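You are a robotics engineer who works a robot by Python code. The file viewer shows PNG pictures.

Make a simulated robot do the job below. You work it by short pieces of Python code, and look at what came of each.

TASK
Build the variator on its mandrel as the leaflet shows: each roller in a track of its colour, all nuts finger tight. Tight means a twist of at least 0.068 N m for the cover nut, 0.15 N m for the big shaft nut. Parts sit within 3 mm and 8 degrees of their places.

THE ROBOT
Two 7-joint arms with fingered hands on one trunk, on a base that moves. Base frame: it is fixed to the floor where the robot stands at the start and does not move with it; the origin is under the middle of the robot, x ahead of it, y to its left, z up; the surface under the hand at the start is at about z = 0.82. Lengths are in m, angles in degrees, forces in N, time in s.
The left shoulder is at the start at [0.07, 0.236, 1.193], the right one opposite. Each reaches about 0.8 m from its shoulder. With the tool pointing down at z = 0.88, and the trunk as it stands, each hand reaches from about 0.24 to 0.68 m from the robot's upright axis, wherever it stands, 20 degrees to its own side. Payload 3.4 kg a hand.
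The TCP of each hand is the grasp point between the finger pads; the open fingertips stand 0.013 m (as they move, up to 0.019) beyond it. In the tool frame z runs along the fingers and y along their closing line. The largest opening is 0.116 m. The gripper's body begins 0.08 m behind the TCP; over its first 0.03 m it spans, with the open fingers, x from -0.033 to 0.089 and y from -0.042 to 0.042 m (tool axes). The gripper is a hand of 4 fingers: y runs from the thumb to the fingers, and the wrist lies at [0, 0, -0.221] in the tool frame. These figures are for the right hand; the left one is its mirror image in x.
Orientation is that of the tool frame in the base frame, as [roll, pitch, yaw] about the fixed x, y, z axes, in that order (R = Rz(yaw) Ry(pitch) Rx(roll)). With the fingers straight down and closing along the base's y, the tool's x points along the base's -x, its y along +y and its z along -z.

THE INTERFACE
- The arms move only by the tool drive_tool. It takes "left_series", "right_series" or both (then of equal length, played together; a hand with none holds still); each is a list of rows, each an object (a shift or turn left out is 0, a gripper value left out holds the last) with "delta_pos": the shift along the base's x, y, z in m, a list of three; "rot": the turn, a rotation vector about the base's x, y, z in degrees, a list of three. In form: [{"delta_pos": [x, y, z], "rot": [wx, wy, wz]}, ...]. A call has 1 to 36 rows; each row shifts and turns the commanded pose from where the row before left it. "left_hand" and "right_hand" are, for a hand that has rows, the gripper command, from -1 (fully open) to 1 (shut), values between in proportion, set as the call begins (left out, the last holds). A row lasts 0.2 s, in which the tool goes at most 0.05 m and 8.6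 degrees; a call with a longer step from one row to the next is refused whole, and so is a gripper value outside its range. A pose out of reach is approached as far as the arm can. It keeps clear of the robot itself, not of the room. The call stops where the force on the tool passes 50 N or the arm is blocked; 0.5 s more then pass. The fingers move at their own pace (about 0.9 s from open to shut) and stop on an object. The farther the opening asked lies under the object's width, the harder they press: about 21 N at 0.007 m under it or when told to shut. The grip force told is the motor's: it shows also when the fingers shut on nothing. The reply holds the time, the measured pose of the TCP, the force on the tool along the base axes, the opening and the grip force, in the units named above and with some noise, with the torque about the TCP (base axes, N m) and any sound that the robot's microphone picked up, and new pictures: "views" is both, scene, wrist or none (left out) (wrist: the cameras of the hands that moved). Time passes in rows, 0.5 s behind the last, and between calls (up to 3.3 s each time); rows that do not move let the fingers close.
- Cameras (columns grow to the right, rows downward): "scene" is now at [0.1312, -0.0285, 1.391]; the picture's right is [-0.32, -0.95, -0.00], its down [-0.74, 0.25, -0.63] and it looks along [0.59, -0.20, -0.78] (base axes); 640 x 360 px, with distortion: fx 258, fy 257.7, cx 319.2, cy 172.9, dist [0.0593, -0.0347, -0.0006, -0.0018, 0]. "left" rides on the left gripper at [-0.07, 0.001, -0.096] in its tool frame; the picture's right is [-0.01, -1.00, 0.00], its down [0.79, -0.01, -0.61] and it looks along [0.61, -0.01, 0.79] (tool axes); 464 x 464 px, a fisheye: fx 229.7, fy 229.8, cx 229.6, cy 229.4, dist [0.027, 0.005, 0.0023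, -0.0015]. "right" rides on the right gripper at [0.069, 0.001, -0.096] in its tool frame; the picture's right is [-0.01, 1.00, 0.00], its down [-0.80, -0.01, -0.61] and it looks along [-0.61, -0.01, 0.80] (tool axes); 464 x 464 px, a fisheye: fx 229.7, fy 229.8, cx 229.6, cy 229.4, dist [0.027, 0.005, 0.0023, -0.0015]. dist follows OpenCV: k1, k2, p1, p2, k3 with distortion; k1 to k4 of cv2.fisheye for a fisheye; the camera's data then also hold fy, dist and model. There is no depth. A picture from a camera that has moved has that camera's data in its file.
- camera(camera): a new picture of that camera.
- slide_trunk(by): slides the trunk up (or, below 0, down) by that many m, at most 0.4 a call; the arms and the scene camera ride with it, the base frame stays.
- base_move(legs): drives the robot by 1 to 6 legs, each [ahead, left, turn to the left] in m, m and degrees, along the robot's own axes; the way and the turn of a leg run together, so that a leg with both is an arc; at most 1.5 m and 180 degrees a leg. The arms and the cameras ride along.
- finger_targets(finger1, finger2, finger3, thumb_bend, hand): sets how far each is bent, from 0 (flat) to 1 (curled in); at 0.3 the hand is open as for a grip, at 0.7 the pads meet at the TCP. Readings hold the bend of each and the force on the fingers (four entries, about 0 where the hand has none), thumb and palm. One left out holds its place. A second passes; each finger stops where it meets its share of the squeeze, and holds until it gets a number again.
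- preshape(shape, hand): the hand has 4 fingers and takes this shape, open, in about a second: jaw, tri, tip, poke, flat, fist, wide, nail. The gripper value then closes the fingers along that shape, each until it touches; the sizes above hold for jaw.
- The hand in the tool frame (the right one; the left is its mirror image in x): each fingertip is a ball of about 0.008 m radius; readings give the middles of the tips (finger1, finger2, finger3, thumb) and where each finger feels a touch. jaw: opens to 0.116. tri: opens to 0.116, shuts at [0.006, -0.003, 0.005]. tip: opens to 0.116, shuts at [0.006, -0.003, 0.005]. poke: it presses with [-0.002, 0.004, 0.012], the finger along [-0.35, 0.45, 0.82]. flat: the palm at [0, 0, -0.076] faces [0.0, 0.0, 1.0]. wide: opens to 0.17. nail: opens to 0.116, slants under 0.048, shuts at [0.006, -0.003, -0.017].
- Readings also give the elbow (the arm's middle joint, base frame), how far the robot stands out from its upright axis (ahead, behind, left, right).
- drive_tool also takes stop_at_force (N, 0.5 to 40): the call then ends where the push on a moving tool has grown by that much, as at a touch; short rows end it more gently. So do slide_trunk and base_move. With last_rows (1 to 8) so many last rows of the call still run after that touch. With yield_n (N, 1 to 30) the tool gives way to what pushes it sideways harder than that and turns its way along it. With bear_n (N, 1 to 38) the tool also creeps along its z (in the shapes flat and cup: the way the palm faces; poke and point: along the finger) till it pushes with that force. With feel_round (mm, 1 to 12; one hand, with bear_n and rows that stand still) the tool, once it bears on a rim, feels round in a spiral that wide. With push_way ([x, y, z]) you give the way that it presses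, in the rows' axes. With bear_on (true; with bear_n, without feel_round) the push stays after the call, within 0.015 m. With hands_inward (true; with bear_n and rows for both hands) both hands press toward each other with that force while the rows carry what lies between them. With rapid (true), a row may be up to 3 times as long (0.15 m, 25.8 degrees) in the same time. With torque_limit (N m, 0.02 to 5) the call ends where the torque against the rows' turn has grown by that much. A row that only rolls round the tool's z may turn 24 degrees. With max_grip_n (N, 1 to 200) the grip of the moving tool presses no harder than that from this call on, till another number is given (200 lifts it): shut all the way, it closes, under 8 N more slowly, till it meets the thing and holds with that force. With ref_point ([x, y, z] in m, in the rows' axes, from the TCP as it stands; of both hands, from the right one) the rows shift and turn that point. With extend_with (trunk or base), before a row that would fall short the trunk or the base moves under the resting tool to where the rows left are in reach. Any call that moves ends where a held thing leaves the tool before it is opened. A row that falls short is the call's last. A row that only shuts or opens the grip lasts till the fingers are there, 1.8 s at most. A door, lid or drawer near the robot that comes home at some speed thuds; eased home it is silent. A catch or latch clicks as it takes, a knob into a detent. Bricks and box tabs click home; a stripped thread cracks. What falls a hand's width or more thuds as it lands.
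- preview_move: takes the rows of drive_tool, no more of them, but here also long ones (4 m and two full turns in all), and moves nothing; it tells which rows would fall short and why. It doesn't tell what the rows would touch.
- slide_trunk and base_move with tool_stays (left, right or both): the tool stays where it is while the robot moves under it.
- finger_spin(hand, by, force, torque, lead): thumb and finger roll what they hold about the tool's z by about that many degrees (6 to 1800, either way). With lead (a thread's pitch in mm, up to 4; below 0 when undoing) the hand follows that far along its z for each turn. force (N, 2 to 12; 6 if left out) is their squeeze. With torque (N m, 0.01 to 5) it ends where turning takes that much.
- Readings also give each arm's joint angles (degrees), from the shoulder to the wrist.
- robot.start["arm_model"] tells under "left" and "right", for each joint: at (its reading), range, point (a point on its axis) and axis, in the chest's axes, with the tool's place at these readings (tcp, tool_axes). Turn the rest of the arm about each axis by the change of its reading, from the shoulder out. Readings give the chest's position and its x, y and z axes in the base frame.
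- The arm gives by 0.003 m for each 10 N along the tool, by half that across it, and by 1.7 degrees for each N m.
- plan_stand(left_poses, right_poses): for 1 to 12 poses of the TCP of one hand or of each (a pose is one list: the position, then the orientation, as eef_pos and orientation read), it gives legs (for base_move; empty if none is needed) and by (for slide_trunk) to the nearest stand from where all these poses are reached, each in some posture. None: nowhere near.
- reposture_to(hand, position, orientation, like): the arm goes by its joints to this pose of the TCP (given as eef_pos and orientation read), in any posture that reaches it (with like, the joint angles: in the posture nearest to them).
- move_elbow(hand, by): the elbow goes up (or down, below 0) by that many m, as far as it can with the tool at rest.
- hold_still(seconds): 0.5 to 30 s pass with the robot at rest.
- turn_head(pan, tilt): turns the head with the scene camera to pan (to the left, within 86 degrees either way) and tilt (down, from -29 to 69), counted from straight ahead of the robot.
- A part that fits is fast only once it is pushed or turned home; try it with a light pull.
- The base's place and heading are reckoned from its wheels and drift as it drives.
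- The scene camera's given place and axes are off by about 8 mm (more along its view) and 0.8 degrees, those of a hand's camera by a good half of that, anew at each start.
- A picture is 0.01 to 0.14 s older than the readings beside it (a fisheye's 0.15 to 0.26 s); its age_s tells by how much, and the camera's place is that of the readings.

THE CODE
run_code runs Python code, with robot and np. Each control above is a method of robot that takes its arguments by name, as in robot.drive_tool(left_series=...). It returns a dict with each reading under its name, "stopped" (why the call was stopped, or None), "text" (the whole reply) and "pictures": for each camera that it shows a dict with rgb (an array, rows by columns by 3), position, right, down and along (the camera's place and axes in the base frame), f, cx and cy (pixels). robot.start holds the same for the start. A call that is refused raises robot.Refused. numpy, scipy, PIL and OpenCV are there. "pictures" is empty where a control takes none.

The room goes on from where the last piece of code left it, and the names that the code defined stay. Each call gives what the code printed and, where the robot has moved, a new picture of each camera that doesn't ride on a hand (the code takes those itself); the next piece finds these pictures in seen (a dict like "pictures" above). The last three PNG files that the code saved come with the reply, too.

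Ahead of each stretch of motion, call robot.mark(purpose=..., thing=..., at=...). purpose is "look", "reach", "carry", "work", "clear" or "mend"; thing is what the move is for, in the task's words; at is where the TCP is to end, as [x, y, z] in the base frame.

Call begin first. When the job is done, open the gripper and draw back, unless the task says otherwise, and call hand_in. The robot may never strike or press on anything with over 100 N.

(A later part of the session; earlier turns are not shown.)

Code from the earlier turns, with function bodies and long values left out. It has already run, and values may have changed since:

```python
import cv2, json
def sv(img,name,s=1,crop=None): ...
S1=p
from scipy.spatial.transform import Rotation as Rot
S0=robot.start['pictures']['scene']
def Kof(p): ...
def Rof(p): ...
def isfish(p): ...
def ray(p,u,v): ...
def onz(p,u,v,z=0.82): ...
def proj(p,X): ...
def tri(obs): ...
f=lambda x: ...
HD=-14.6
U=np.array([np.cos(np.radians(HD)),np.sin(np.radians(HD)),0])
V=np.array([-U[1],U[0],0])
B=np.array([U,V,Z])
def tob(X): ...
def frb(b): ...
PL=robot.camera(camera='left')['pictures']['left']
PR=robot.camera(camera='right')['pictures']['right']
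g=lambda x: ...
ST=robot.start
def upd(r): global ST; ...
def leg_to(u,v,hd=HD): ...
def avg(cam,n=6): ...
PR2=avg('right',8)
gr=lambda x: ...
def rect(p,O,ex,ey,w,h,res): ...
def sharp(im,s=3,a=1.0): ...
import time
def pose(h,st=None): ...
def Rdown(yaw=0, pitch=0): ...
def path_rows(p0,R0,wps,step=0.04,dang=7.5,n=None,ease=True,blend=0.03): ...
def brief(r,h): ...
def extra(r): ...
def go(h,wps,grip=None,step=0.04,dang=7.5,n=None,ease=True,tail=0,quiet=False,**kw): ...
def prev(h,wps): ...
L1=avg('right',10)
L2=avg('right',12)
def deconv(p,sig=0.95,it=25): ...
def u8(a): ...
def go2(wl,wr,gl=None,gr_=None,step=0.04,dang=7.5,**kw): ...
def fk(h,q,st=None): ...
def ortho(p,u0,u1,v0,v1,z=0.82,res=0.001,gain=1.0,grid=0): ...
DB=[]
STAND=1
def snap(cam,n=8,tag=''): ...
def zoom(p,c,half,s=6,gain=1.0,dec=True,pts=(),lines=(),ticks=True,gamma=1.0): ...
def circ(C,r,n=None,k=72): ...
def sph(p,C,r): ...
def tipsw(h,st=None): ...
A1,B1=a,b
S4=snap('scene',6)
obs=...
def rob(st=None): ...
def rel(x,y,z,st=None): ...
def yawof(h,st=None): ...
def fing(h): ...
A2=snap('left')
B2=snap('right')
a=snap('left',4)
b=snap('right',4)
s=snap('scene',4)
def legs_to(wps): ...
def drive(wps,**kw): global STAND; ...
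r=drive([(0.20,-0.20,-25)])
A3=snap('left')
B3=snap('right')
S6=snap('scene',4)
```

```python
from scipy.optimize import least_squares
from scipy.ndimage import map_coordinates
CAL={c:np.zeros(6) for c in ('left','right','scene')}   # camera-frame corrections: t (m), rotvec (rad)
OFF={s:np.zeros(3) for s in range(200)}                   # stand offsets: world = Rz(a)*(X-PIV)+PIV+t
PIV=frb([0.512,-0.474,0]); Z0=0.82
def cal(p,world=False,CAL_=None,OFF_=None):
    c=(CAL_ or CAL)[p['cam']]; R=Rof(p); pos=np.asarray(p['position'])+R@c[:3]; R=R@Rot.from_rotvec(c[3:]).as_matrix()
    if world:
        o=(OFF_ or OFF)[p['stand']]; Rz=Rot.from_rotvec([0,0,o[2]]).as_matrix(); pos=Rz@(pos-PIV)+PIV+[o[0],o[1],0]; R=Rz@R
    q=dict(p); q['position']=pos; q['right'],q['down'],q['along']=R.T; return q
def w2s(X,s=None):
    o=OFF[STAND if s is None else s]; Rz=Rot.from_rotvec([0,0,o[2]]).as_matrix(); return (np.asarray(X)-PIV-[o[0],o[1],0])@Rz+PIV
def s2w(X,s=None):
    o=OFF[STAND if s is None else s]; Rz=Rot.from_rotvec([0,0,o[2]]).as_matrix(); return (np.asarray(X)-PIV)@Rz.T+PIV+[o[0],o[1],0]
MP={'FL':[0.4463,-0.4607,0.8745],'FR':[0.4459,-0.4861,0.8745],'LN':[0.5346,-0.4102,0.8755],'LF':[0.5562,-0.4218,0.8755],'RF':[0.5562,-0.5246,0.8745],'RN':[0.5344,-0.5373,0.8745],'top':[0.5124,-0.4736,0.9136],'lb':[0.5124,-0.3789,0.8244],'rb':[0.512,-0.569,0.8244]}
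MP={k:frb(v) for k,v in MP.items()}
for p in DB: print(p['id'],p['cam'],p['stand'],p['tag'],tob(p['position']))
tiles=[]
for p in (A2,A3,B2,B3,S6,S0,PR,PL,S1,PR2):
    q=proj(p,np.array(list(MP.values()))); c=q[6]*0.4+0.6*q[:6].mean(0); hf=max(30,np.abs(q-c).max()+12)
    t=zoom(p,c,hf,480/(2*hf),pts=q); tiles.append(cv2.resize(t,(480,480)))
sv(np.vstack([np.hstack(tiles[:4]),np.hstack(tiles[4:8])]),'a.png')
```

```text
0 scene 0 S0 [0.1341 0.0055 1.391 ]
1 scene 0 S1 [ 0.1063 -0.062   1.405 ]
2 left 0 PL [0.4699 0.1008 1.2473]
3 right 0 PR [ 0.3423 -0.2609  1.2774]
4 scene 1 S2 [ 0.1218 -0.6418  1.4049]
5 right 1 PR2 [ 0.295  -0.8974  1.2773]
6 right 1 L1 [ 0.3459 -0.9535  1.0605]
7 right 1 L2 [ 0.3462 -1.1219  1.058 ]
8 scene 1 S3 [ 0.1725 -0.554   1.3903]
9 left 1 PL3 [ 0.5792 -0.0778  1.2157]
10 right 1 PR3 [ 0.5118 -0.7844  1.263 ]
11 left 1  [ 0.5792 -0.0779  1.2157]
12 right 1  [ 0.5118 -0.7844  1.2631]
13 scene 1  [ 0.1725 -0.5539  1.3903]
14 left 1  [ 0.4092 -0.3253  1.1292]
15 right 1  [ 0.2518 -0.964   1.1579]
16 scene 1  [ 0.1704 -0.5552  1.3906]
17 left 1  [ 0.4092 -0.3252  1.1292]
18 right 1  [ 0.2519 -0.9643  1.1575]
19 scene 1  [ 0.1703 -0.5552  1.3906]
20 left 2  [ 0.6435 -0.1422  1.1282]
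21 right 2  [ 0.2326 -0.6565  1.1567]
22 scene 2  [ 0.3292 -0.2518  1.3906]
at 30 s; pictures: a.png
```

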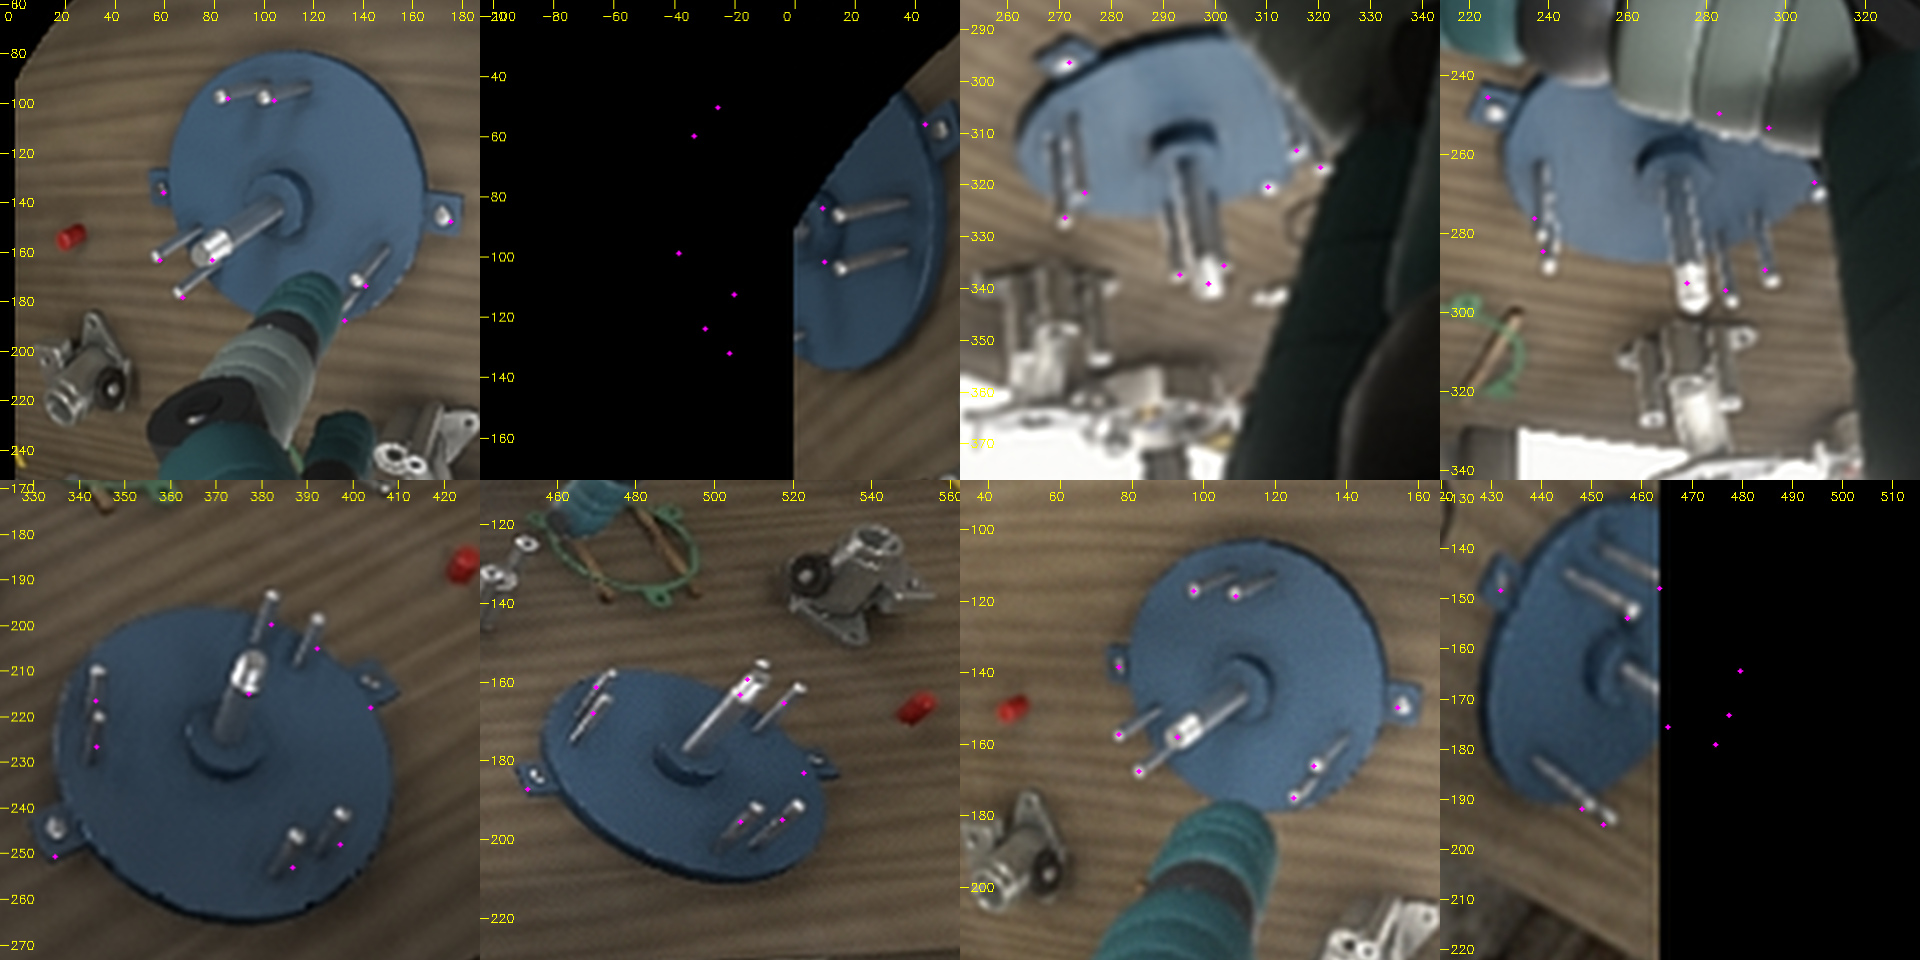

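```python
def rays(p,uv):
    uv=np.atleast_2d(uv); x=(uv[:,0]-p['cx'])/p['f']; y=(uv[:,1]-p['cy'])/p['fy']; k=p['dist']
    if isfish(p):
        td=np.maximum(np.hypot(x,y),1e-9); th=td.copy()
        for _ in range(15): th=td/(1+k[0]*th**2+k[1]*th**4+k[2]*th**6+k[3]*th**8)
        d=np.stack([x/td*np.sin(th),y/td*np.sin(th),np.cos(th)],1)
    else:
        n=cv2.undistortPointsIter(uv.reshape(-1,1,2).astype(float),Kof(p),np.array(k),None,None,(3,50,1e-9))[:,0]; d=np.c_[n,np.ones(len(n))]; d/=np.linalg.norm(d,axis=1)[:,None]
    return d
def blob(p,uv,r=2.5):
    G=p.get('rgbf',p['rgb']).astype(np.float32).min(2); u,v=uv
    for _ in range(6):
        x0,y0=int(round(u))-6,int(round(v))-6; W=G[y0:y0+13,x0:x0+13]; yy,xx=np.mgrid[y0:y0+13,x0:x0+13]
        m=np.exp(-((xx-u)**2+(yy-v)**2)/(2*r*r)); pk=W[m>0.5].max(); w=np.clip(W-(0.6*pk+0.4*np.median(W)),0,None)*m
        u,v=(w*xx).sum()/w.sum(),(w*yy).sum()/w.sum()
    return (u,v)
man={14:dict(FR=(83.3,97.7),FL=(100.8,97.7),RN=(57.3,161.5),RF=(65.8,176),LN=(137.5,171.5),lb=(172,145)),
20:dict(LN=(15,86),LF=(15.5,104),lb=(48.5,58)),
21:dict(RN=(238.3,280.5),RF=(240,288.3),LF=(286,297),LN=(296.5,292),FL=(308.3,269.7)),
22:dict(LN=(344,220),LF=(343.8,210),RF=(382,193.5),RN=(392.2,198.7),FR=(397.7,241.2),FL=(387.6,245.8),lb=(335,244)),
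0:dict(LN=(471,163.5),LF=(473.5,158),RF=(512.3,155.3),RN=(521.7,161.5),FL=(510.8,192),FR=(521.2,191.5),lb=(454.5,184)),
3:dict(FR=(97.2,117),FL=(109,118),RN=(76.3,157.5),RF=(82,167.5),LN=(131.5,166.3),LF=(125.3,175),lb=(155.5,149.3)),
13:{k:obs[k][0] for k in ('FL','FR','LN','LF','RF','RN','lb')},11:{k:obs[k][1] for k in ('FL','FR','LN','LF','RF','RN','lb')},12:{k:obs[k][2] for k in ('FL','FR','LN','LF','RF','RN')},
15:dict(RF=(271,327.3),LF=(310.2,320.7),LN=(320.5,317),FL=(301.5,336.5))}
del man[15]['FL']
POBS=[]
for i,d in man.items():
    for k,uv in d.items():
        q=blob(DB[i],uv,2.0); 
        if np.hypot(q[0]-uv[0],q[1]-uv[1])>1.2: print('far',i,k,uv,np.round(q,1)); q=uv
        POBS.append((k,i,np.array(q),0.4))
PTS={k:MP[k].copy() for k in ('FL','FR','LN','LF','RF','RN','lb')}
MATCH=[]; SNAPC={}
def BA(sn=(0.0004,0.0012),verbose=True,fixcal=False):
    global Z0
    ids=sorted({o[1] for o in POBS}|{m['a'] for m in MATCH}|{m['b'] for m in MATCH}); stands=sorted({DB[i]['stand'] for i in ids}-{REF}); cams=list(CAL); names=list(PTS)
    x0=np.concatenate([CAL[c] for c in cams]+[OFF[s] for s in stands]+[PTS[k] for k in names]+[[Z0]]+[SNAPC.get(i,np.zeros(6)) for i in ids])
    R0={i:Rof(DB[i]) for i in ids}; pd=[rays(DB[i],uv)[0] for k,i,uv,s in POBS]
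    def unpack(x):
        C={c:x[6*j:6*j+6] for j,c in enumerate(cams)}; n=6*len(cams); O={s:x[n+3*j:n+3*j+3] for j,s in enumerate(stands)}; O[REF]=OFF[REF]; n+=3*len(stands)
        P={k:x[n+3*j:n+3*j+3] for j,k in enumerate(names)}; n+=3*len(names); z=x[n]; n+=1; Sn={i:x[n+6*j:n+6*j+6] for j,i in enumerate(ids)}; return C,O,P,z,Sn
    def res(x,split=False):
        C,O,P,z,Sn=unpack(x); T={}
        for i in ids:
            p=DB[i]; c=C[p['cam']]+Sn[i]; pos=p['position']+R0[i]@c[:3]; R=R0[i]@cv2.Rodrigues(c[3:])[0]; o=O[p['stand']]; ca,sa=np.cos(o[2]),np.sin(o[2]); Rz=np.array([[ca,-sa,0],[sa,ca,0],[0,0,1]])
            T[i]=(Rz@(pos-PIV)+PIV+[o[0],o[1],0],Rz@R)
        r1=[]
        for (k,i,uv,s),d in zip(POBS,pd):
            w=(P[k]-T[i][0])@T[i][1]; r1.append((w/np.linalg.norm(w)-d)*240/s)
        r2=[]
        for m in MATCH:
            pa,Ra=T[m['a']]; pb,Rb=T[m['b']]; da=m['da']@Ra.T; db=m['db']@Rb.T
            e=(pa+da*((z-pa[2])/da[:,2])[:,None]-pb-db*((z-pb[2])/db[:,2])[:,None])@B.T
            r2.append(np.einsum('nij,nj->ni',m['W'],e[:,:2]).ravel())
        r3=[C[c]/np.array([0.004,0.004,0.006,0.008,0.008,0.008])/(1.7 if c=='scene' else 1) for c in cams]+[O[s]/np.array([0.03,0.03,0.03]) for s in stands]+[[(z-0.82)/0.005]]+[Sn[i]/np.array([sn[0]]*3+[sn[1]]*3) for i in ids]
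        for c,idx,val,sd in CPRI: r3.append([(C[c][:3]@idx[:3]+C[c][3:]@idx[3:]-val)/sd])
        rob_=lambda r:r/np.sqrt(np.sqrt(1+(r/2)**2))
        r1=np.ravel(r1); r2=np.concatenate(r2) if r2 else np.zeros(0)
        if split: return r1,r2
        return np.concatenate([rob_(r1),rob_(r2)]+r3)
    s=least_squares(res,x0,x_scale=0.001,method='lm' ,max_nfev=8*len(x0))
    C,O,P,z,Sn=unpack(s.x); CAL.update({k:v.copy() for k,v in C.items()}); OFF.update({k:v.copy() for k,v in O.items()}); PTS.update({k:v.copy() for k,v in P.items()}); Z0=z; SNAPC.update({k:v.copy() for k,v in Sn.items()})
    if verbose:
        sd=np.sqrt(np.diag(np.linalg.inv(s.jac.T@s.jac))); r1,r2=res(s.x,True)
        print('pt rms',r1.std(),'match rms',r2.std() if len(r2) else 0,'n',len(r2),'Z0 %.4f +- %.4f'%(Z0,unpack(sd)[3]))
        for c in cams: print(c,'t mm',np.round(CAL[c][:3]*1e3,2),'r deg',np.round(np.degrees(CAL[c][3:]),2),' sd',np.round(unpack(sd)[0][c][:3]*1e3,2),np.round(np.degrees(unpack(sd)[0][c][3:]),2))
        for st in stands: print('stand',st,np.round(OFF[st][:2]*1e3,1),np.round(np.degrees(OFF[st][2]),2),end='; ')
        print(); print('snap corr rms mm/deg',np.round(np.std([SNAPC[i][:3] for i in ids],0)*1e3,2),np.round(np.degrees(np.std([SNAPC[i][3:] for i in ids],0)),3))
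    return s
REF=1; CPRI=[]
s=BA()
for k in PTS: print(k,tob(PTS[k]))
def woodmask(p):
    im=cv2.GaussianBlur(p.get('rgbf',p['rgb']).astype(np.float32),(0,0),0.7)+2; R_,G_,B_=im[...,0],im[...,1],im[...,2]
    return np.log(R_/G_),np.log(G_/B_),im.mean(2)
for p in (A3,B1,S4):
    a_,b_,l=woodmask(p); q=proj(p,frb([0.63,-0.25,0.82]) if p is not B1 else frb([0.6,-0.74,0.82]))[0].astype(int); sl=(slice(q[1]-6,q[1]+6),slice(q[0]-6,q[0]+6)); print(a_[sl].mean(),a_[sl].std(),b_[sl].mean(),b_[sl].std(),l[sl].mean(),l[sl].std())
```

```text
far 14 lb (172, 145) [173.  146.5]
far 0 RF (512.3, 155.3) [508.6 161.3]
far 15 RF (271, 327.3) [273.  323.8]
far 15 LN (320.5, 317) [318.7 316. ]
pt rms 6.98950956778202 match rms 0 n 0 Z0 0.8200 +- 0.0050
left t mm [-0.64  2.96 -5.65] r deg [-0.42 -0.24 -0.29]  sd [1.88 2.49 3.07] [0.22 0.26 0.23]
right t mm [-1.97 -2.58  2.25] r deg [-0.44 -0.4   0.29]  sd [1.94 2.66 3.13] [0.22 0.22 0.16]
scene t mm [-6.68  3.43  6.27] r deg [-0.57  0.29 -0.24]  sd [3.18 4.29 3.57] [0.38 0.27 0.2 ]
stand 0 [ 0.4 -8.6] 0.47; stand 2 [-8.2 -7.4] 0.2; 
snap corr rms mm/deg [0.05 0.1  0.04] [0.029 0.012 0.017]
FL [ 0.4471 -0.4688  0.8793]
FR [ 0.4472 -0.4935  0.8792]
LN [ 0.5359 -0.4184  0.8779]
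LF [ 0.5571 -0.4305  0.8778]
RF [ 0.5574 -0.5327  0.8785]
RN [ 0.5356 -0.5449  0.8789]
lb [ 0.513  -0.3863  0.8273]
0.11050721 0.00562965 0.18935692 0.0052192 59.530937 2.619464
0.12688549 0.0047341096 0.21621944 0.005704408 91.21943 2.9267876
0.09931901 0.028045092 0.12622817 0.03788348 98.875565 26.854603
at 30 s; pictures: none, as the robot has not moved
```

```python
def calw(p,snapc=True):
    C=dict(CAL); C[p['cam']]=CAL[p['cam']]+(SNAPC.get(p['id'],0) if snapc else 0); return cal(p,True,C)
keep=[]
for o in POBS:
    k,i,uv,s_=o; e=proj(calw(DB[i]),PTS[k])[0]-uv
    if np.hypot(*e)>1.0: print(k,i,np.round(e,1))
    if np.hypot(*e)<1.5: keep.append(o)
POBS=keep
def wood_ortho(p,res=0.001):
    q=calw(p); c=tob(q['position']); rad=0.62 if p['cam']=='scene' else min(0.45,(c[2]-0.82)*1.5)
    us=np.arange(0.395,0.82,res); v0=np.round(c[1]-rad,3); vs=np.arange(v0,c[1]+rad,res)
    UU,VV=np.meshgrid(us,vs,indexing='ij'); X=np.stack([UU.ravel(),VV.ravel(),np.full(UU.size,Z0)],1)@B
    cc=(X-q['position'])@Rof(q); uv=proj(q,X).astype(np.float32).reshape(UU.shape+(2,)); H,W=p['rgb'].shape[:2]
    ang=np.degrees(np.arccos(cc[:,2]/np.linalg.norm(cc,axis=1))).reshape(UU.shape)
    ok=(uv[...,0]>3)&(uv[...,0]<W-4)&(uv[...,1]>3)&(uv[...,1]<H-4)&(ang<(60 if isfish(p) else 56))&(np.hypot(UU-c[0],VV-c[1])<rad)
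    a_,b_,l=woodmask(p); m=(a_>0.05)&(a_<0.24)&(b_>0.10)&(b_<0.42)&(l>25)&(l<190)
    if m.sum()<500: return None
    mo=(cv2.remap(m.astype(np.float32),uv[...,0],uv[...,1],cv2.INTER_NEAREST)>0.5)&ok
    if mo.sum()<2000: return None
    ao=cv2.remap(a_,uv[...,0],uv[...,1],cv2.INTER_LINEAR); bo=cv2.remap(b_,uv[...,0],uv[...,1],cv2.INTER_LINEAR)
    m=m&(np.abs(a_-np.median(ao[mo]))<0.045)&(np.abs(b_-np.median(bo[mo]))<0.075)
    m=cv2.erode(m.astype(np.uint8),np.ones((5,5),np.uint8))
    mo=((cv2.remap(m.astype(np.float32),uv[...,0],uv[...,1],cv2.INTER_LINEAR)>0.99)&ok).astype(np.float32)
    I=np.log(cv2.remap(p.get('rgbf',p['rgb']).astype(np.float32).mean(2),uv[...,0],uv[...,1],cv2.INTER_CUBIC).clip(5,255))
    G=lambda s:cv2.GaussianBlur(I*mo,(0,0),s)/np.maximum(cv2.GaussianBlur(mo,(0,0),s),1e-3)
    bp=(G(1.3)-G(5))*mo; mo=cv2.erode(mo,np.ones((7,7),np.uint8))
    return dict(bp=bp,m=mo,v0=int(round(v0/res)),q=q,id=p['id'])
def match_pair(a,b,win=48,maxn=40):
    v0=max(a['v0'],b['v0']); v1=min(a['v0']+a['bp'].shape[1],b['v0']+b['bp'].shape[1]); out=[]
    gy,gx=np.gradient(b['bp']); 
    for iu in range(8,a['bp'].shape[0]-win-8,win*2//3):
        for iv in range(v0+8,v1-win-8,win*2//3):
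            ja=iv-a['v0']; jb=iv-b['v0']; ma=a['m'][iu:iu+win,ja:ja+win]
            if (ma*b['m'][iu:iu+win,jb:jb+win]).mean()<0.55: continue
            Ta=a['bp'][iu:iu+win,ja:ja+win]; d=np.zeros(2); good=True
            for it in range(12):
                c=(jb+(win-1)/2+d[1],iu+(win-1)/2+d[0]); S=lambda im:cv2.getRectSubPix(im,(win,win),c)
                m=(ma*S(b['m']))>0.9
                if m.mean()<0.45: good=False;break
                Tb=S(b['bp'])[m]; J=np.stack([S(gy)[m],S(gx)[m]],1); t=Ta[m]; t=t-t.mean(); Tb=Tb-Tb.mean(); t=t*Tb.std()/t.std()
                Hs=J.T@J; st=np.linalg.solve(Hs+1e-3*np.trace(Hs)*np.eye(2),J.T@(t-Tb)); d+=np.clip(st,-1.5,1.5)
                if np.abs(st).max()<0.02: break
            if not good or np.abs(d).max()>7: continue
            ncc=np.corrcoef(t,Tb)[0,1]
            if ncc<0.88: continue
            C=np.linalg.inv(Hs)*np.var(t-Tb)*60+np.eye(2)*0.25**2
            out.append((0.395+(iu+(win-1)/2)*0.001,(iv+(win-1)/2)*0.001,d*0.001,np.linalg.cholesky(np.linalg.inv(C*1e-6)).T))
    if len(out)<4: return None
    if len(out)>maxn: out=[out[i] for i in np.random.RandomState(0).choice(len(out),maxn,replace=False)]
    Xa=np.array([[o[0],o[1],Z0] for o in out])@B; Xb=np.array([[o[0]+o[2][0],o[1]+o[2][1],Z0] for o in out])@B
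    da=(Xa-a['q']['position'])@Rof(a['q']); db=(Xb-b['q']['position'])@Rof(b['q'])
    return dict(a=a['id'],b=b['id'],da=da/np.linalg.norm(da,axis=1)[:,None],db=db/np.linalg.norm(db,axis=1)[:,None],W=np.array([o[3] for o in out]),d=np.array([o[2] for o in out]))
def rematch(ids,pairs=None):
    WO={i:wood_ortho(DB[i]) for i in ids}; WO={k:v for k,v in WO.items() if v is not None}; M=[]
    for i in WO:
        for j in WO:
            if j<=i or (pairs and not pairs(i,j)): continue
            m=match_pair(WO[i],WO[j])
            if m: M.append(m)
    return M,WO
USE=[0,1,2,3,4,5,11,12,13,14,15,20,21,22]
t0=time.time(); MATCH,WO=rematch(USE); print(time.time()-t0)
for m in MATCH: print(m['a'],m['b'],len(m['d']),np.round(np.median(m['d'],0)*1e3,1),np.round(np.median(1e3/np.abs(m['W'][:,[0,1],[0,1]]),0),2),end=' | ')
sv(np.vstack([cv2.resize(u8(128+2500*WO[i]['bp']*WO[i]['m']),None,fx=1,fy=1)[:, :700] for i in (14,20,22)]),'a.png')
```

```text
FL 21 [-10.3 -12.1]
RF 15 [ 0.9 -1.4]
LF 15 [-16.2  15.4]
LN 15 [-17.6  17.5]
10.365725040435791
0 1 40 [0.6 1.2] [0.28 0.54] | 0 2 40 [0.9 2.9] [0.28 0.72] | 0 3 40 [ 0.1 -0. ] [0.29 0.65] | 0 11 40 [-0.   1.7] [0.28 0.7 ] | 0 13 40 [ 1.2 -0.2] [0.29 0.66] | 0 14 40 [0.3 0.8] [0.29 0.82] | 0 20 40 [-2.6  0.3] [0.29 0.91] | 0 22 40 [-1.2 -0.5] [0.29 0.69] | 1 2 40 [0.5 2. ] [0.28 0.81] | 1 3 40 [-0.5 -1.4] [0.29 0.68] | 1 11 40 [-0.5  0.3] [0.28 0.79] | 1 13 40 [ 0.7 -1.8] [0.29 0.74] | 1 14 40 [-0.3 -0.8] [0.29 0.89] | 1 20 40 [-2.9 -0.9] [0.29 0.88] | 1 22 40 [-1.6 -1.2] [0.29 0.71] | 2 3 40 [-0.9 -1.8] [0.29 0.7 ] | 2 11 40 [-0.9 -0.6] [0.28 0.62] | 2 13 29 [ 0.9 -1.6] [0.29 0.72] | 2 14 36 [-1.  0.] [0.29 0.92] | 2 20 21 [-3.9 -2.5] [0.28 0.8 ] | 2 22 40 [-2.4 -2.7] [0.29 0.65] | 3 11 40 [0.1 1.7] [0.28 0.78] | 3 13 40 [1.4 0.3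] [0.28 0.62] | 3 14 40 [0.3 1.1] [0.28 0.71] | 3 20 40 [-1.9  0.7] [0.29 0.92] | 3 22 40 [-1.1  0.1] [0.29 0.63] | 4 5 18 [-1.8 -2.1] [0.3  0.95] | 4 12 30 [-2.3 -1. ] [0.29 0.83] | 4 13 25 [-1.6 -0.9] [0.26 0.59] | 4 14 7 [ 0.1 -0.8] [0.27 0.86] | 4 15 10 [ 2.5 -1.7] [0.34 1.04] | 4 21 7 [-0.8 -1.4] [0.32 0.91] | 4 22 11 [-0.1 -1.8] [0.27 0.66] | 5 12 26 [-0.5  1.2] [0.27 0.59] | 5 13 24 [0.  1.4] [0.29 1.09] | 5 14 5 [1.2 0.9] [0.31 1.52] | 5 15 12 [4.5 1.1] [0.28 0.59] | 5 21 6 [0.4 2.2] [0.33 0.95] | 5 22 11 [1.5 0.6] [0.33 1.34] | 11 13 40 [ 1.8 -1.9] [0.29 0.72] | 11 14 40 [ 0.8 -0.6] [0.28 0.69] | 11 20 40 [-2.3 -0.5] [0.28 0.68] | 11 22 40 [-1.3 -1.1] [0.28 0.58] | 12 13 40 [ 0.6 -0.2] [0.29 1.02] | 12 14 10 [ 2.1 -1. ] [0.3  1.22] | 12 15 16 [ 5.3 -0.2] [0.29 0.71] | 12 20 4 [-0.4 -0.1] [0.31 1.19] | 12 21 14 [0.7 1.1] [0.31 1.06] | 12 22 22 [ 0.7 -0.2] [0.3  0.96] | 13 14 40 [-0.4  0.6] [0.27 0.63] | 13 15 12 [4.5 0.3] [0.35 1.12] | 13 20 29 [-2.6  1.3] [0.29 0.83] | 13 21 15 [ 0.1 -1.1] [0.28 0.77] | 13 22 40 [-1.5  0. ] [0.27 0.63] | 14 20 40 [-2.8 -0.1] [0.28 0.75] | 14 21 6 [-1.2 -0. ] [0.29 0.85] | 14 22 40 [-1.3 -0.5] [0.28 0.59] | 20 22 40 [ 0.8 -0.4] [0.28 0.57] | 21 22 7 [0.7 1.6] [0.29 0.81] |
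at 30 s; pictures: a.png
```

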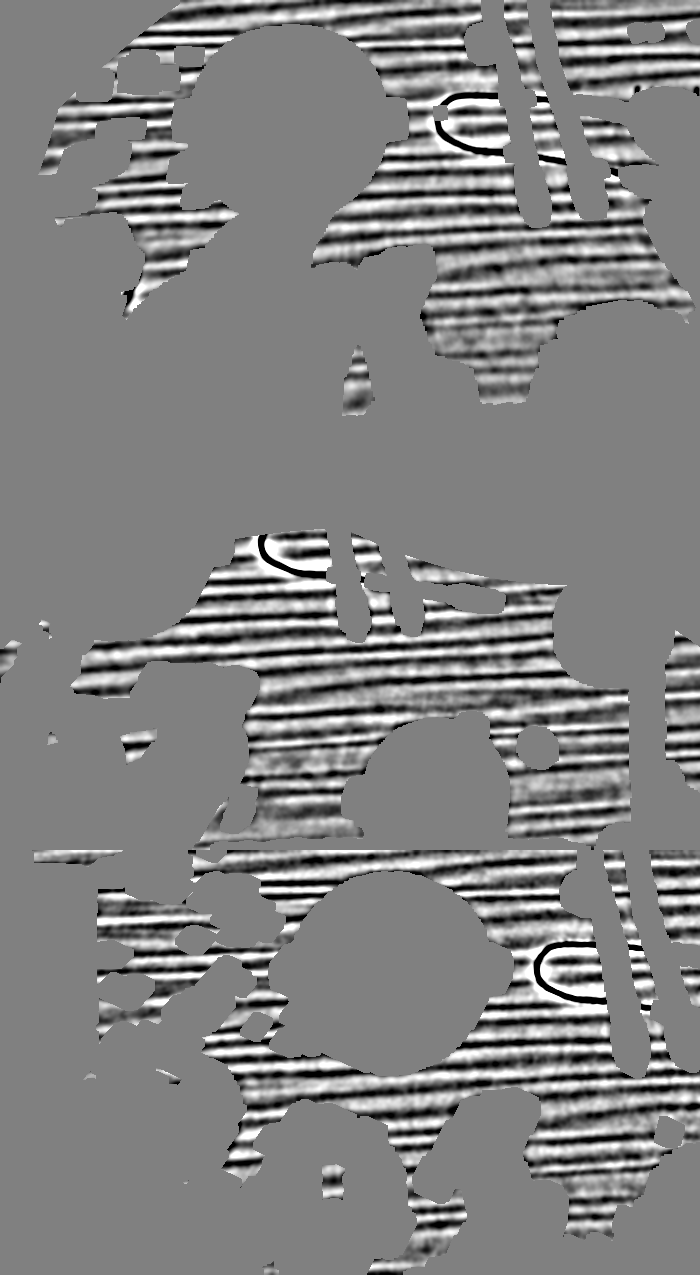

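```python
_wo=wood_ortho
def wood_ortho(p,res=0.001):
    w=_wo(p,res)
    if w is None: return None
    bad=cv2.dilate((np.abs(w['bp'])>0.13).astype(np.uint8),np.ones((15,15),np.uint8)); w['m']=w['m']*(1-bad); return w
t0=time.time()
MATCH,WO=rematch(USE); s=BA(); print(time.time()-t0)
MATCH,WO=rematch(USE); s=BA(); print(time.time()-t0)
for i in USE: print(i,DB[i]['cam'],np.round(SNAPC[i][:3]*1e3,2),np.round(np.degrees(SNAPC[i][3:]),3))
for k in PTS: print(k,tob(PTS[k]))
ims=[]
for p in (A1,B1):
    h=p['cam']; tw=tipsw(h,p['st']); q=cal(p); P0,R0=pose(h,p['st'])
    L=[proj(q,sph(q,t,0.008)) for t in tw]
    ims.append(np.hstack([zoom(p,(115,212),55,6,1.5,lines=L),zoom(p,(345,212),55,6,1.5,lines=L)]))
sv(np.vstack(ims),'a.png')
```

```text
pt rms 0.43485277529967303 match rms 1.2371255330667266 n 3412 Z0 0.8204 +- 0.0024
left t mm [-0.23  4.36 -2.93] r deg [-0.12 -0.3  -0.14]  sd [0.3  1.43 1.79] [0.04 0.05 0.05]
right t mm [-0.26 -1.37  4.25] r deg [-0.44 -0.26  0.05]  sd [0.5  1.45 1.84] [0.04 0.05 0.05]
scene t mm [-4.67  2.7   7.83] r deg [-0.63 -0.02 -0.38]  sd [0.38 1.48 1.73] [0.04 0.05 0.05]
stand 0 [-2.3 -9.9] -0.04; stand 2 [-8.1 -7.1] -0.36; 
snap corr rms mm/deg [0.29 0.35 0.43] [0.051 0.038 0.019]
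20.027406215667725
pt rms 0.4424611496461271 match rms 1.2899421087928906 n 3440 Z0 0.8210 +- 0.0024
left t mm [-0.09  4.86 -3.48] r deg [-0.11 -0.32 -0.13]  sd [0.3  1.43 1.79] [0.04 0.05 0.05]
right t mm [-0.28 -1.1   3.61] r deg [-0.45 -0.24  0.06]  sd [0.5  1.44 1.84] [0.04 0.05 0.05]
scene t mm [-4.65  2.45  7.13] r deg [-0.62 -0.01 -0.37]  sd [0.38 1.48 1.73] [0.04 0.05 0.05]
stand 0 [-2.2 -9.9] -0.04; stand 2 [-8.1 -7.2] -0.36; 
snap corr rms mm/deg [0.29 0.32 0.4 ] [0.048 0.04  0.017]
34.961615800857544
0 scene [ 0.13 -0.15  0.19] [-0.004 -0.03  -0.039]
1 scene [-0.13 -0.07  0.01] [-0.002  0.001  0.014]
2 left [-0.21 -0.49  0.45] [ 0.083 -0.012  0.021]
3 right [-0.02 -0.69  0.18] [-0.072  0.018 -0.004]
4 scene [ 0.43 -0.07 -0.36] [0.013 0.017 0.023]
5 right [0.28 0.05 0.25] [-0.034  0.063  0.005]
11 left [0.25 0.34 0.53] [-0.089  0.042 -0.025]
12 right [ 0.26  0.59 -0.54] [ 0.05  -0.045  0.015]
13 scene [0.17 0.39 0.11] [ 0.021  0.016 -0.012]
14 left [ 0.18 -0.01  0.08] [-0.042 -0.032 -0.008]
15 right [-0.1  -0.05  0.19] [ 0.056  0.055 -0.002]
20 left [-0.22  0.21 -1.08] [ 0.046 -0.006  0.008]
21 right [-0.43  0.08 -0.07] [-0.01  -0.096 -0.013]
22 scene [-0.61 -0.09  0.06] [-0.033 -0.004  0.012]
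FL [ 0.4482 -0.4681  0.8782]
FR [ 0.448  -0.4922  0.8792]
LN [ 0.5364 -0.417   0.879 ]
LF [ 0.5576 -0.429   0.8791]
RF [ 0.5575 -0.5309  0.879 ]
RN [ 0.5359 -0.543   0.8795]
lb [ 0.5138 -0.3853  0.8279]
at 30 s; pictures: a.png
```

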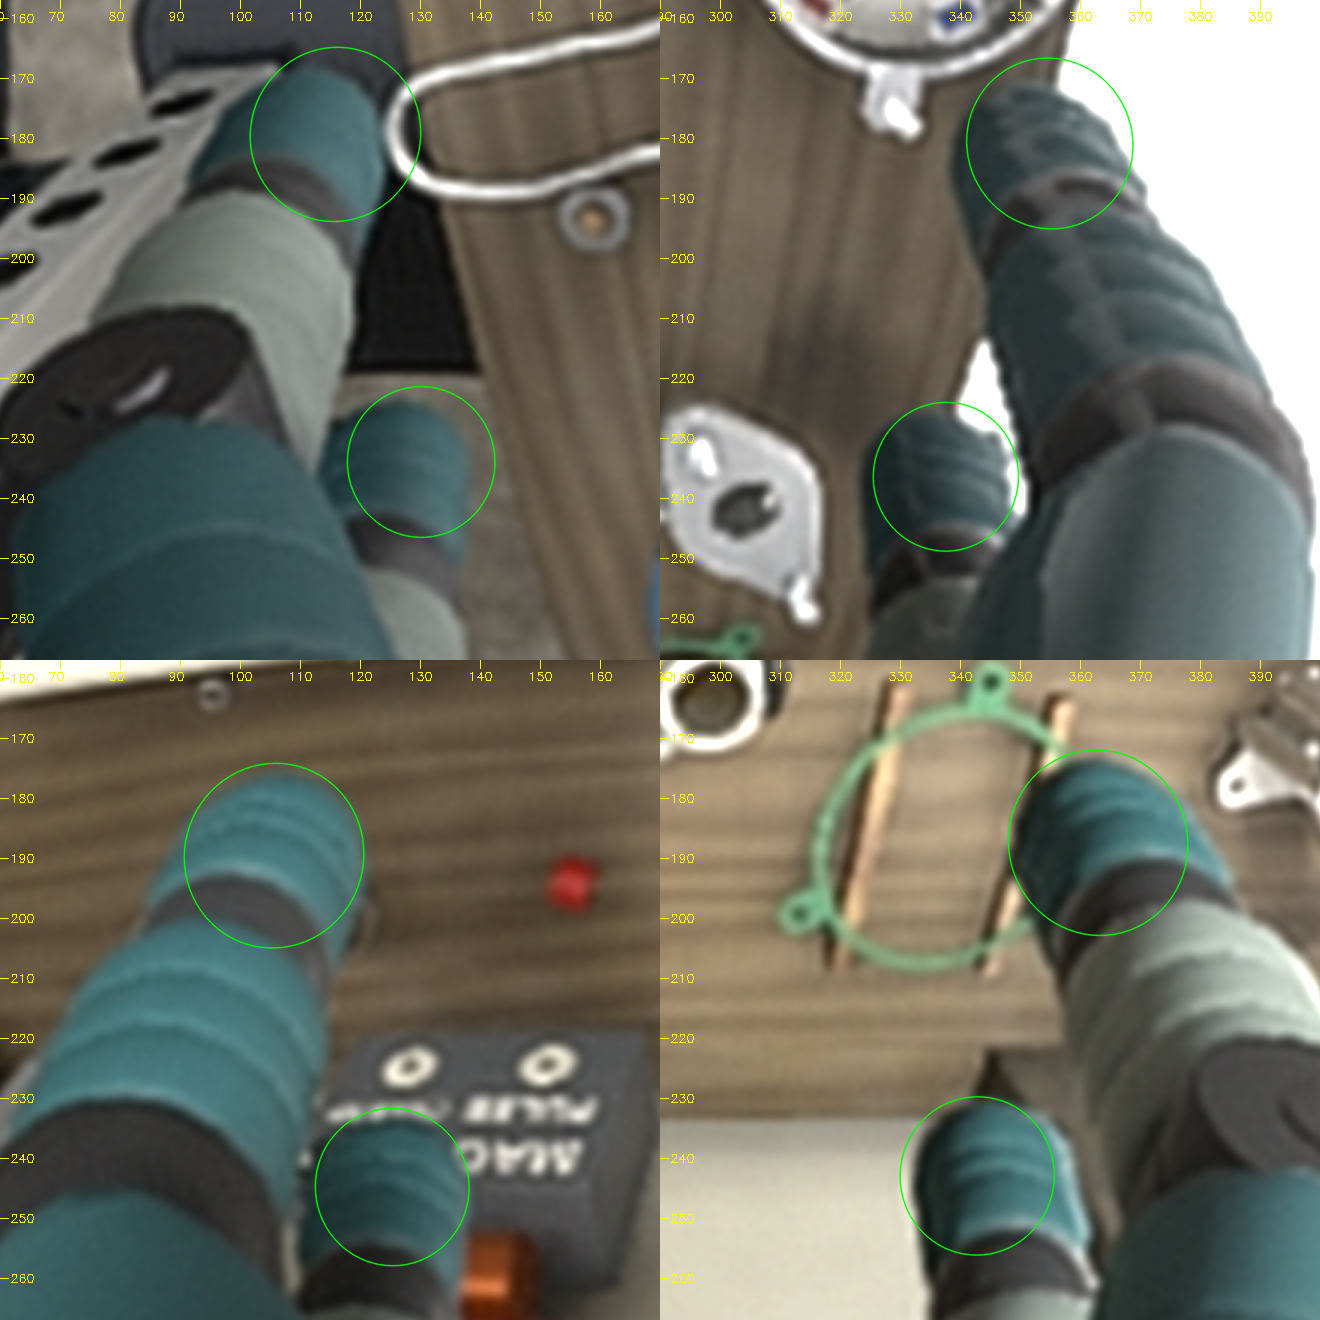

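```python
MS={'left':[],'right':[]}
def addms(h,c,pos,ori):
    R0=Rot.from_euler('xyz',ori,degrees=True); MS[h].append((R0.inv().apply(np.asarray(c['position'])-pos),R0.inv()*Rot.from_matrix(Rof(c))))
for h,c in (('left',PL),('right',PR)): addms(h,c,robot.start[h+'_eef_pos'],robot.start[h+'_orientation'])
for c,pos,ori in ((PR2,[0.1245,-0.9606,1.1811],[179.9,-0.1,164.4]),(L1,[0.2003,-1.0381,1.021],[179.9,34.8,165.1]),(L2,[0.1594,-1.2003,1.022],[-179.8,34.9,165.5])): addms('right',c,pos,ori)
for i in (11,12,14,15,20,21): p=DB[i]; addms(p['cam'],p,p['st'][p['cam']+'_eef_pos'],p['st'][p['cam']+'_orientation'])
MNT={}
for h in MS:
    m=np.array([a for a,b in MS[h]]); Rm=Rot.concatenate([b for a,b in MS[h]]).mean(); print(h,m.mean(0),m.std(0),Rm.as_matrix().T, np.degrees(np.std([(b*Rm.inv()).as_rotvec() for a,b in MS[h]],0)))
    MNT[h]=[np.array([-0.070,0.001,-0.096]) if h=='left' else np.array([0.069,0.001,-0.096]),Rm]
def toolof(p):
    m,M=MNT[p['cam']]; R=Rot.from_matrix(Rof(p))*M.inv(); return np.asarray(p['position'])-R.apply(m),R
NOM=np.array([[0.019,0.066,0.005],[-0.019,0.066,0.005],[-0.019,-0.066,0.005],[0.019,-0.066,0.005]])
def tipview(p,tips,r=0.008,s=7,off=(0,0,0)):
    q=cal(p); P0,R0=toolof(p); tw=P0+R0.apply(np.asarray(tips)+off); L=[proj(q,sph(q,t,r)) for t in tw]
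    return np.hstack([zoom(p,proj(q,t)[0],24,s,1.6,lines=L,gamma=0.8) for t in tw])
sv(np.vstack([tipview(PL,NOM*[-1,1,1],s=9),tipview(A1,NOM*[-1,1,1],s=9),tipview(PR,NOM,s=9),tipview(B1,NOM,s=9)]),'a.png')
```

```text
left [-0.0702  0.001  -0.0967] [0.0006 0.0016 0.0009] [[-0.0099 -1.     -0.0011]
 [ 0.7953 -0.0072 -0.6061]
 [ 0.6061 -0.0069  0.7954]] [0.0113 0.1018 0.0232]
right [ 0.0687 -0.0003 -0.0957] [0.0012 0.0004 0.0014] [[-0.0094  1.     -0.0002]
 [-0.7953 -0.0076 -0.6062]
 [-0.6061 -0.0055  0.7953]] [0.0783 0.0959 0.0694]
at 30 s; pictures: a.png
```

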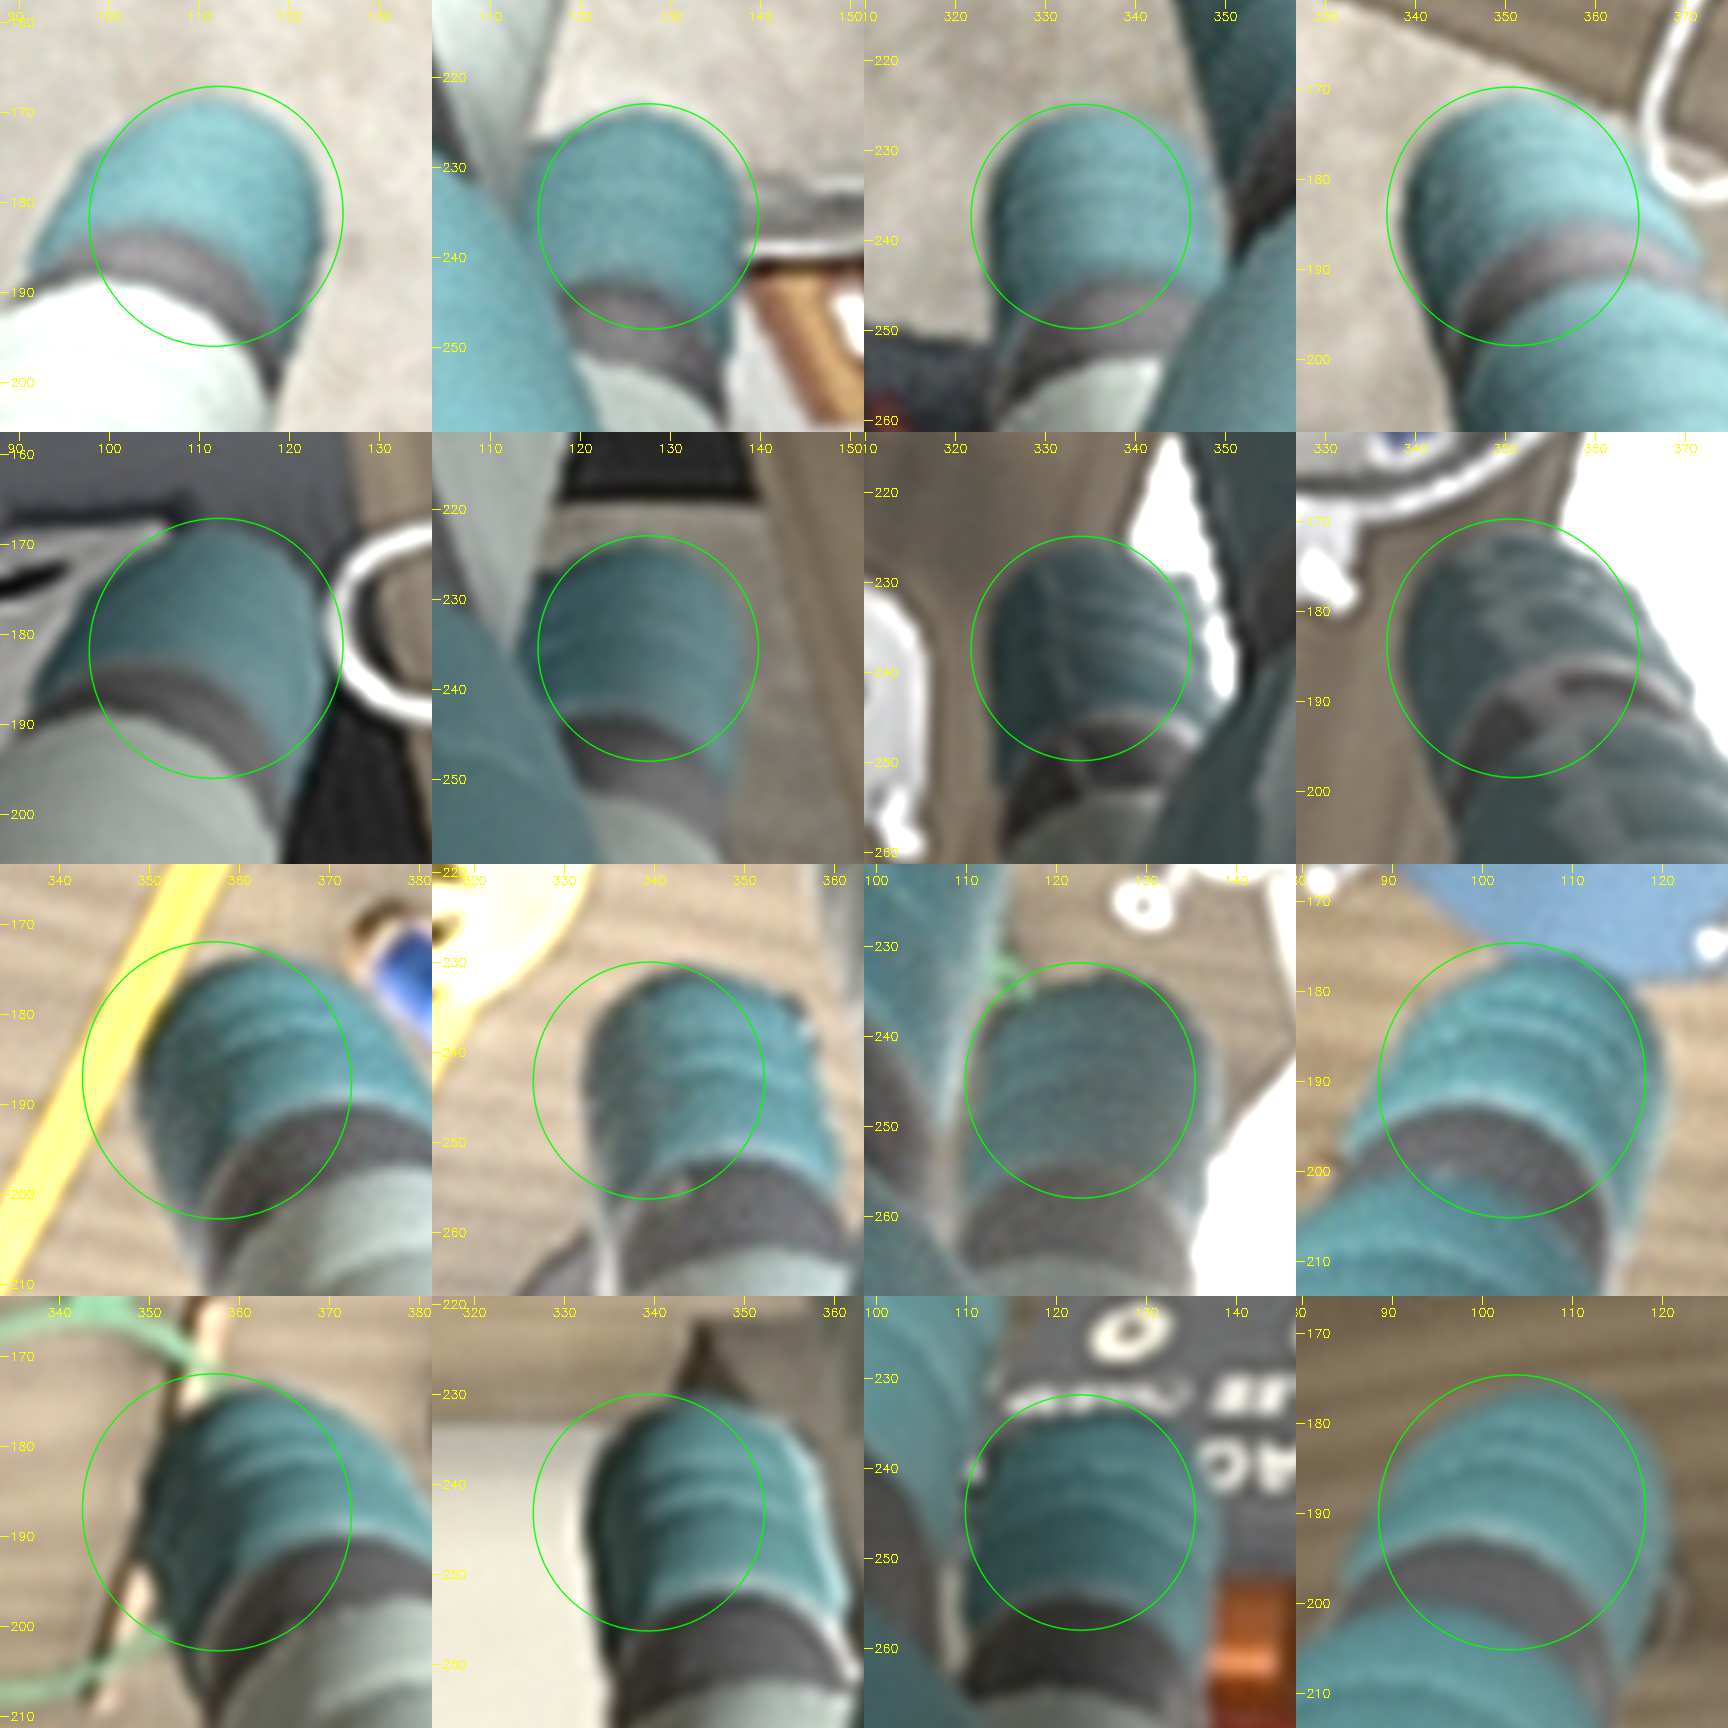

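```python
CPRI=[]
for p,tips,sh in ((A1,NOM*[-1,1,1],(-0.15,0.0)),(B1,NOM,(4.15,0.0))):
    h=p['cam']; P0,R0=toolof(p); tw=P0+R0.apply(tips); base=proj(cal(p),tw); J=[]
    for j in range(6):
        C=dict(CAL); C[h]=CAL[h]+np.eye(6)[j]*1e-4; J.append((proj(cal(p,False,C),tw)-base).ravel()/1e-4)
    J=np.array(J).T; tgt=np.tile(sh,4)
    for row,t in zip(J,tgt): CPRI.append((h,row,row@CAL[h]+t,0.5))
s=BA()
def fitcircle(p,C,r,n=90,pol=1,w=3.0,fix_r=False,keep=None,feat=None):
    """sub-pixel edge points of a level circle (world/stand frame of p). pol=+1: brighter inside."""
    G=(p.get('rgbf',p['rgb']).astype(np.float32).mean(2) if feat is None else feat); t=np.linspace(0,2*np.pi,n,endpoint=False); D=np.outer(np.cos(t),U)+np.outer(np.sin(t),V); out=[]
    a=proj(p,C+r*D); b=proj(p,C+(r+0.0005)*D); tg=np.roll(a,-1,0)-np.roll(a,1,0); nr=np.stack([tg[:,1],-tg[:,0]],1); nr/=np.linalg.norm(nr,axis=1)[:,None]; nr*=np.sign(((b-a)*nr).sum(1))[:,None]
    ss=np.arange(-w,w+0.01,0.1)
    for i in range(n):
        if keep is not None and not keep(np.degrees(t[i])): continue
        pts=a[i]+np.outer(ss,nr[i]); pr=map_coordinates(G,[pts[:,1],pts[:,0]],order=3,mode='nearest',prefilter=False)
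        sc=-pol*np.gradient(pr) if pol in(1,-1) else (pr-pr.mean())*(1 if pol==2 else -1); j=np.argmax(sc)
        if 1<j<len(ss)-2: out.append((pts[j],sc[j]))
    return np.array([o[0] for o in out]),np.array([o[1] for o in out])
def backz(p,uv,z):
    d=rays(p,uv)@Rof(p).T; return p['position']+d*((z-p['position'][2])/d[:,2])[:,None]
def circfit(P,r=None):
    P=P[:,:2]; c0=P.mean(0); 
    fn=(lambda x:np.linalg.norm(P-x[:2],axis=1)-x[2]) if r is None else (lambda x:np.linalg.norm(P-x[:2],axis=1)-r)
    s=least_squares(fn,[*c0,np.linalg.norm(P-c0,axis=1).mean()] if r is None else c0,loss='soft_l1',f_scale=0.0002,x_scale=0.001); return s.x,np.median(np.abs(s.fun))
# housing in world frame from three views
hv=[calw(p) for p in (A1,A2,A3,S6)]
sv(np.hstack([ortho(deconv(q,0.85,12),0.67,0.84,-0.26,-0.09,z=0.862,res=0.00025,grid=0.02) for q in (hv[0],hv[2])]),'a.png')
sv(np.hstack([ortho(deconv(q,0.6,12),0.67,0.84,-0.26,-0.09,z=0.862,res=0.00025,grid=0.02) for q in (hv[1],hv[3])]),'b.png')
```

```text
pt rms 0.44028426692940004 match rms 1.293907044774868 n 3440 Z0 0.8202 +- 0.0003
left t mm [-0.04  4.84 -3.49] r deg [-0.12 -0.29 -0.15]  sd [0.18 0.16 0.24] [0.04 0.04 0.04]
right t mm [-2.82 -1.15  3.55] r deg [-0.45 -0.18  0.05]  sd [0.21 0.17 0.24] [0.04 0.05 0.04]
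scene t mm [-3.94  2.12  6.87] r deg [-0.61 -0.02 -0.39]  sd [0.31 0.35 0.35] [0.04 0.04 0.04]
stand 0 [-2.3 -8.7] -0.05; stand 2 [-8.2 -6.7] -0.4; 
snap corr rms mm/deg [0.38 0.42 0.33] [0.055 0.047 0.027]
at 30 s; pictures: a.png, b.png
```

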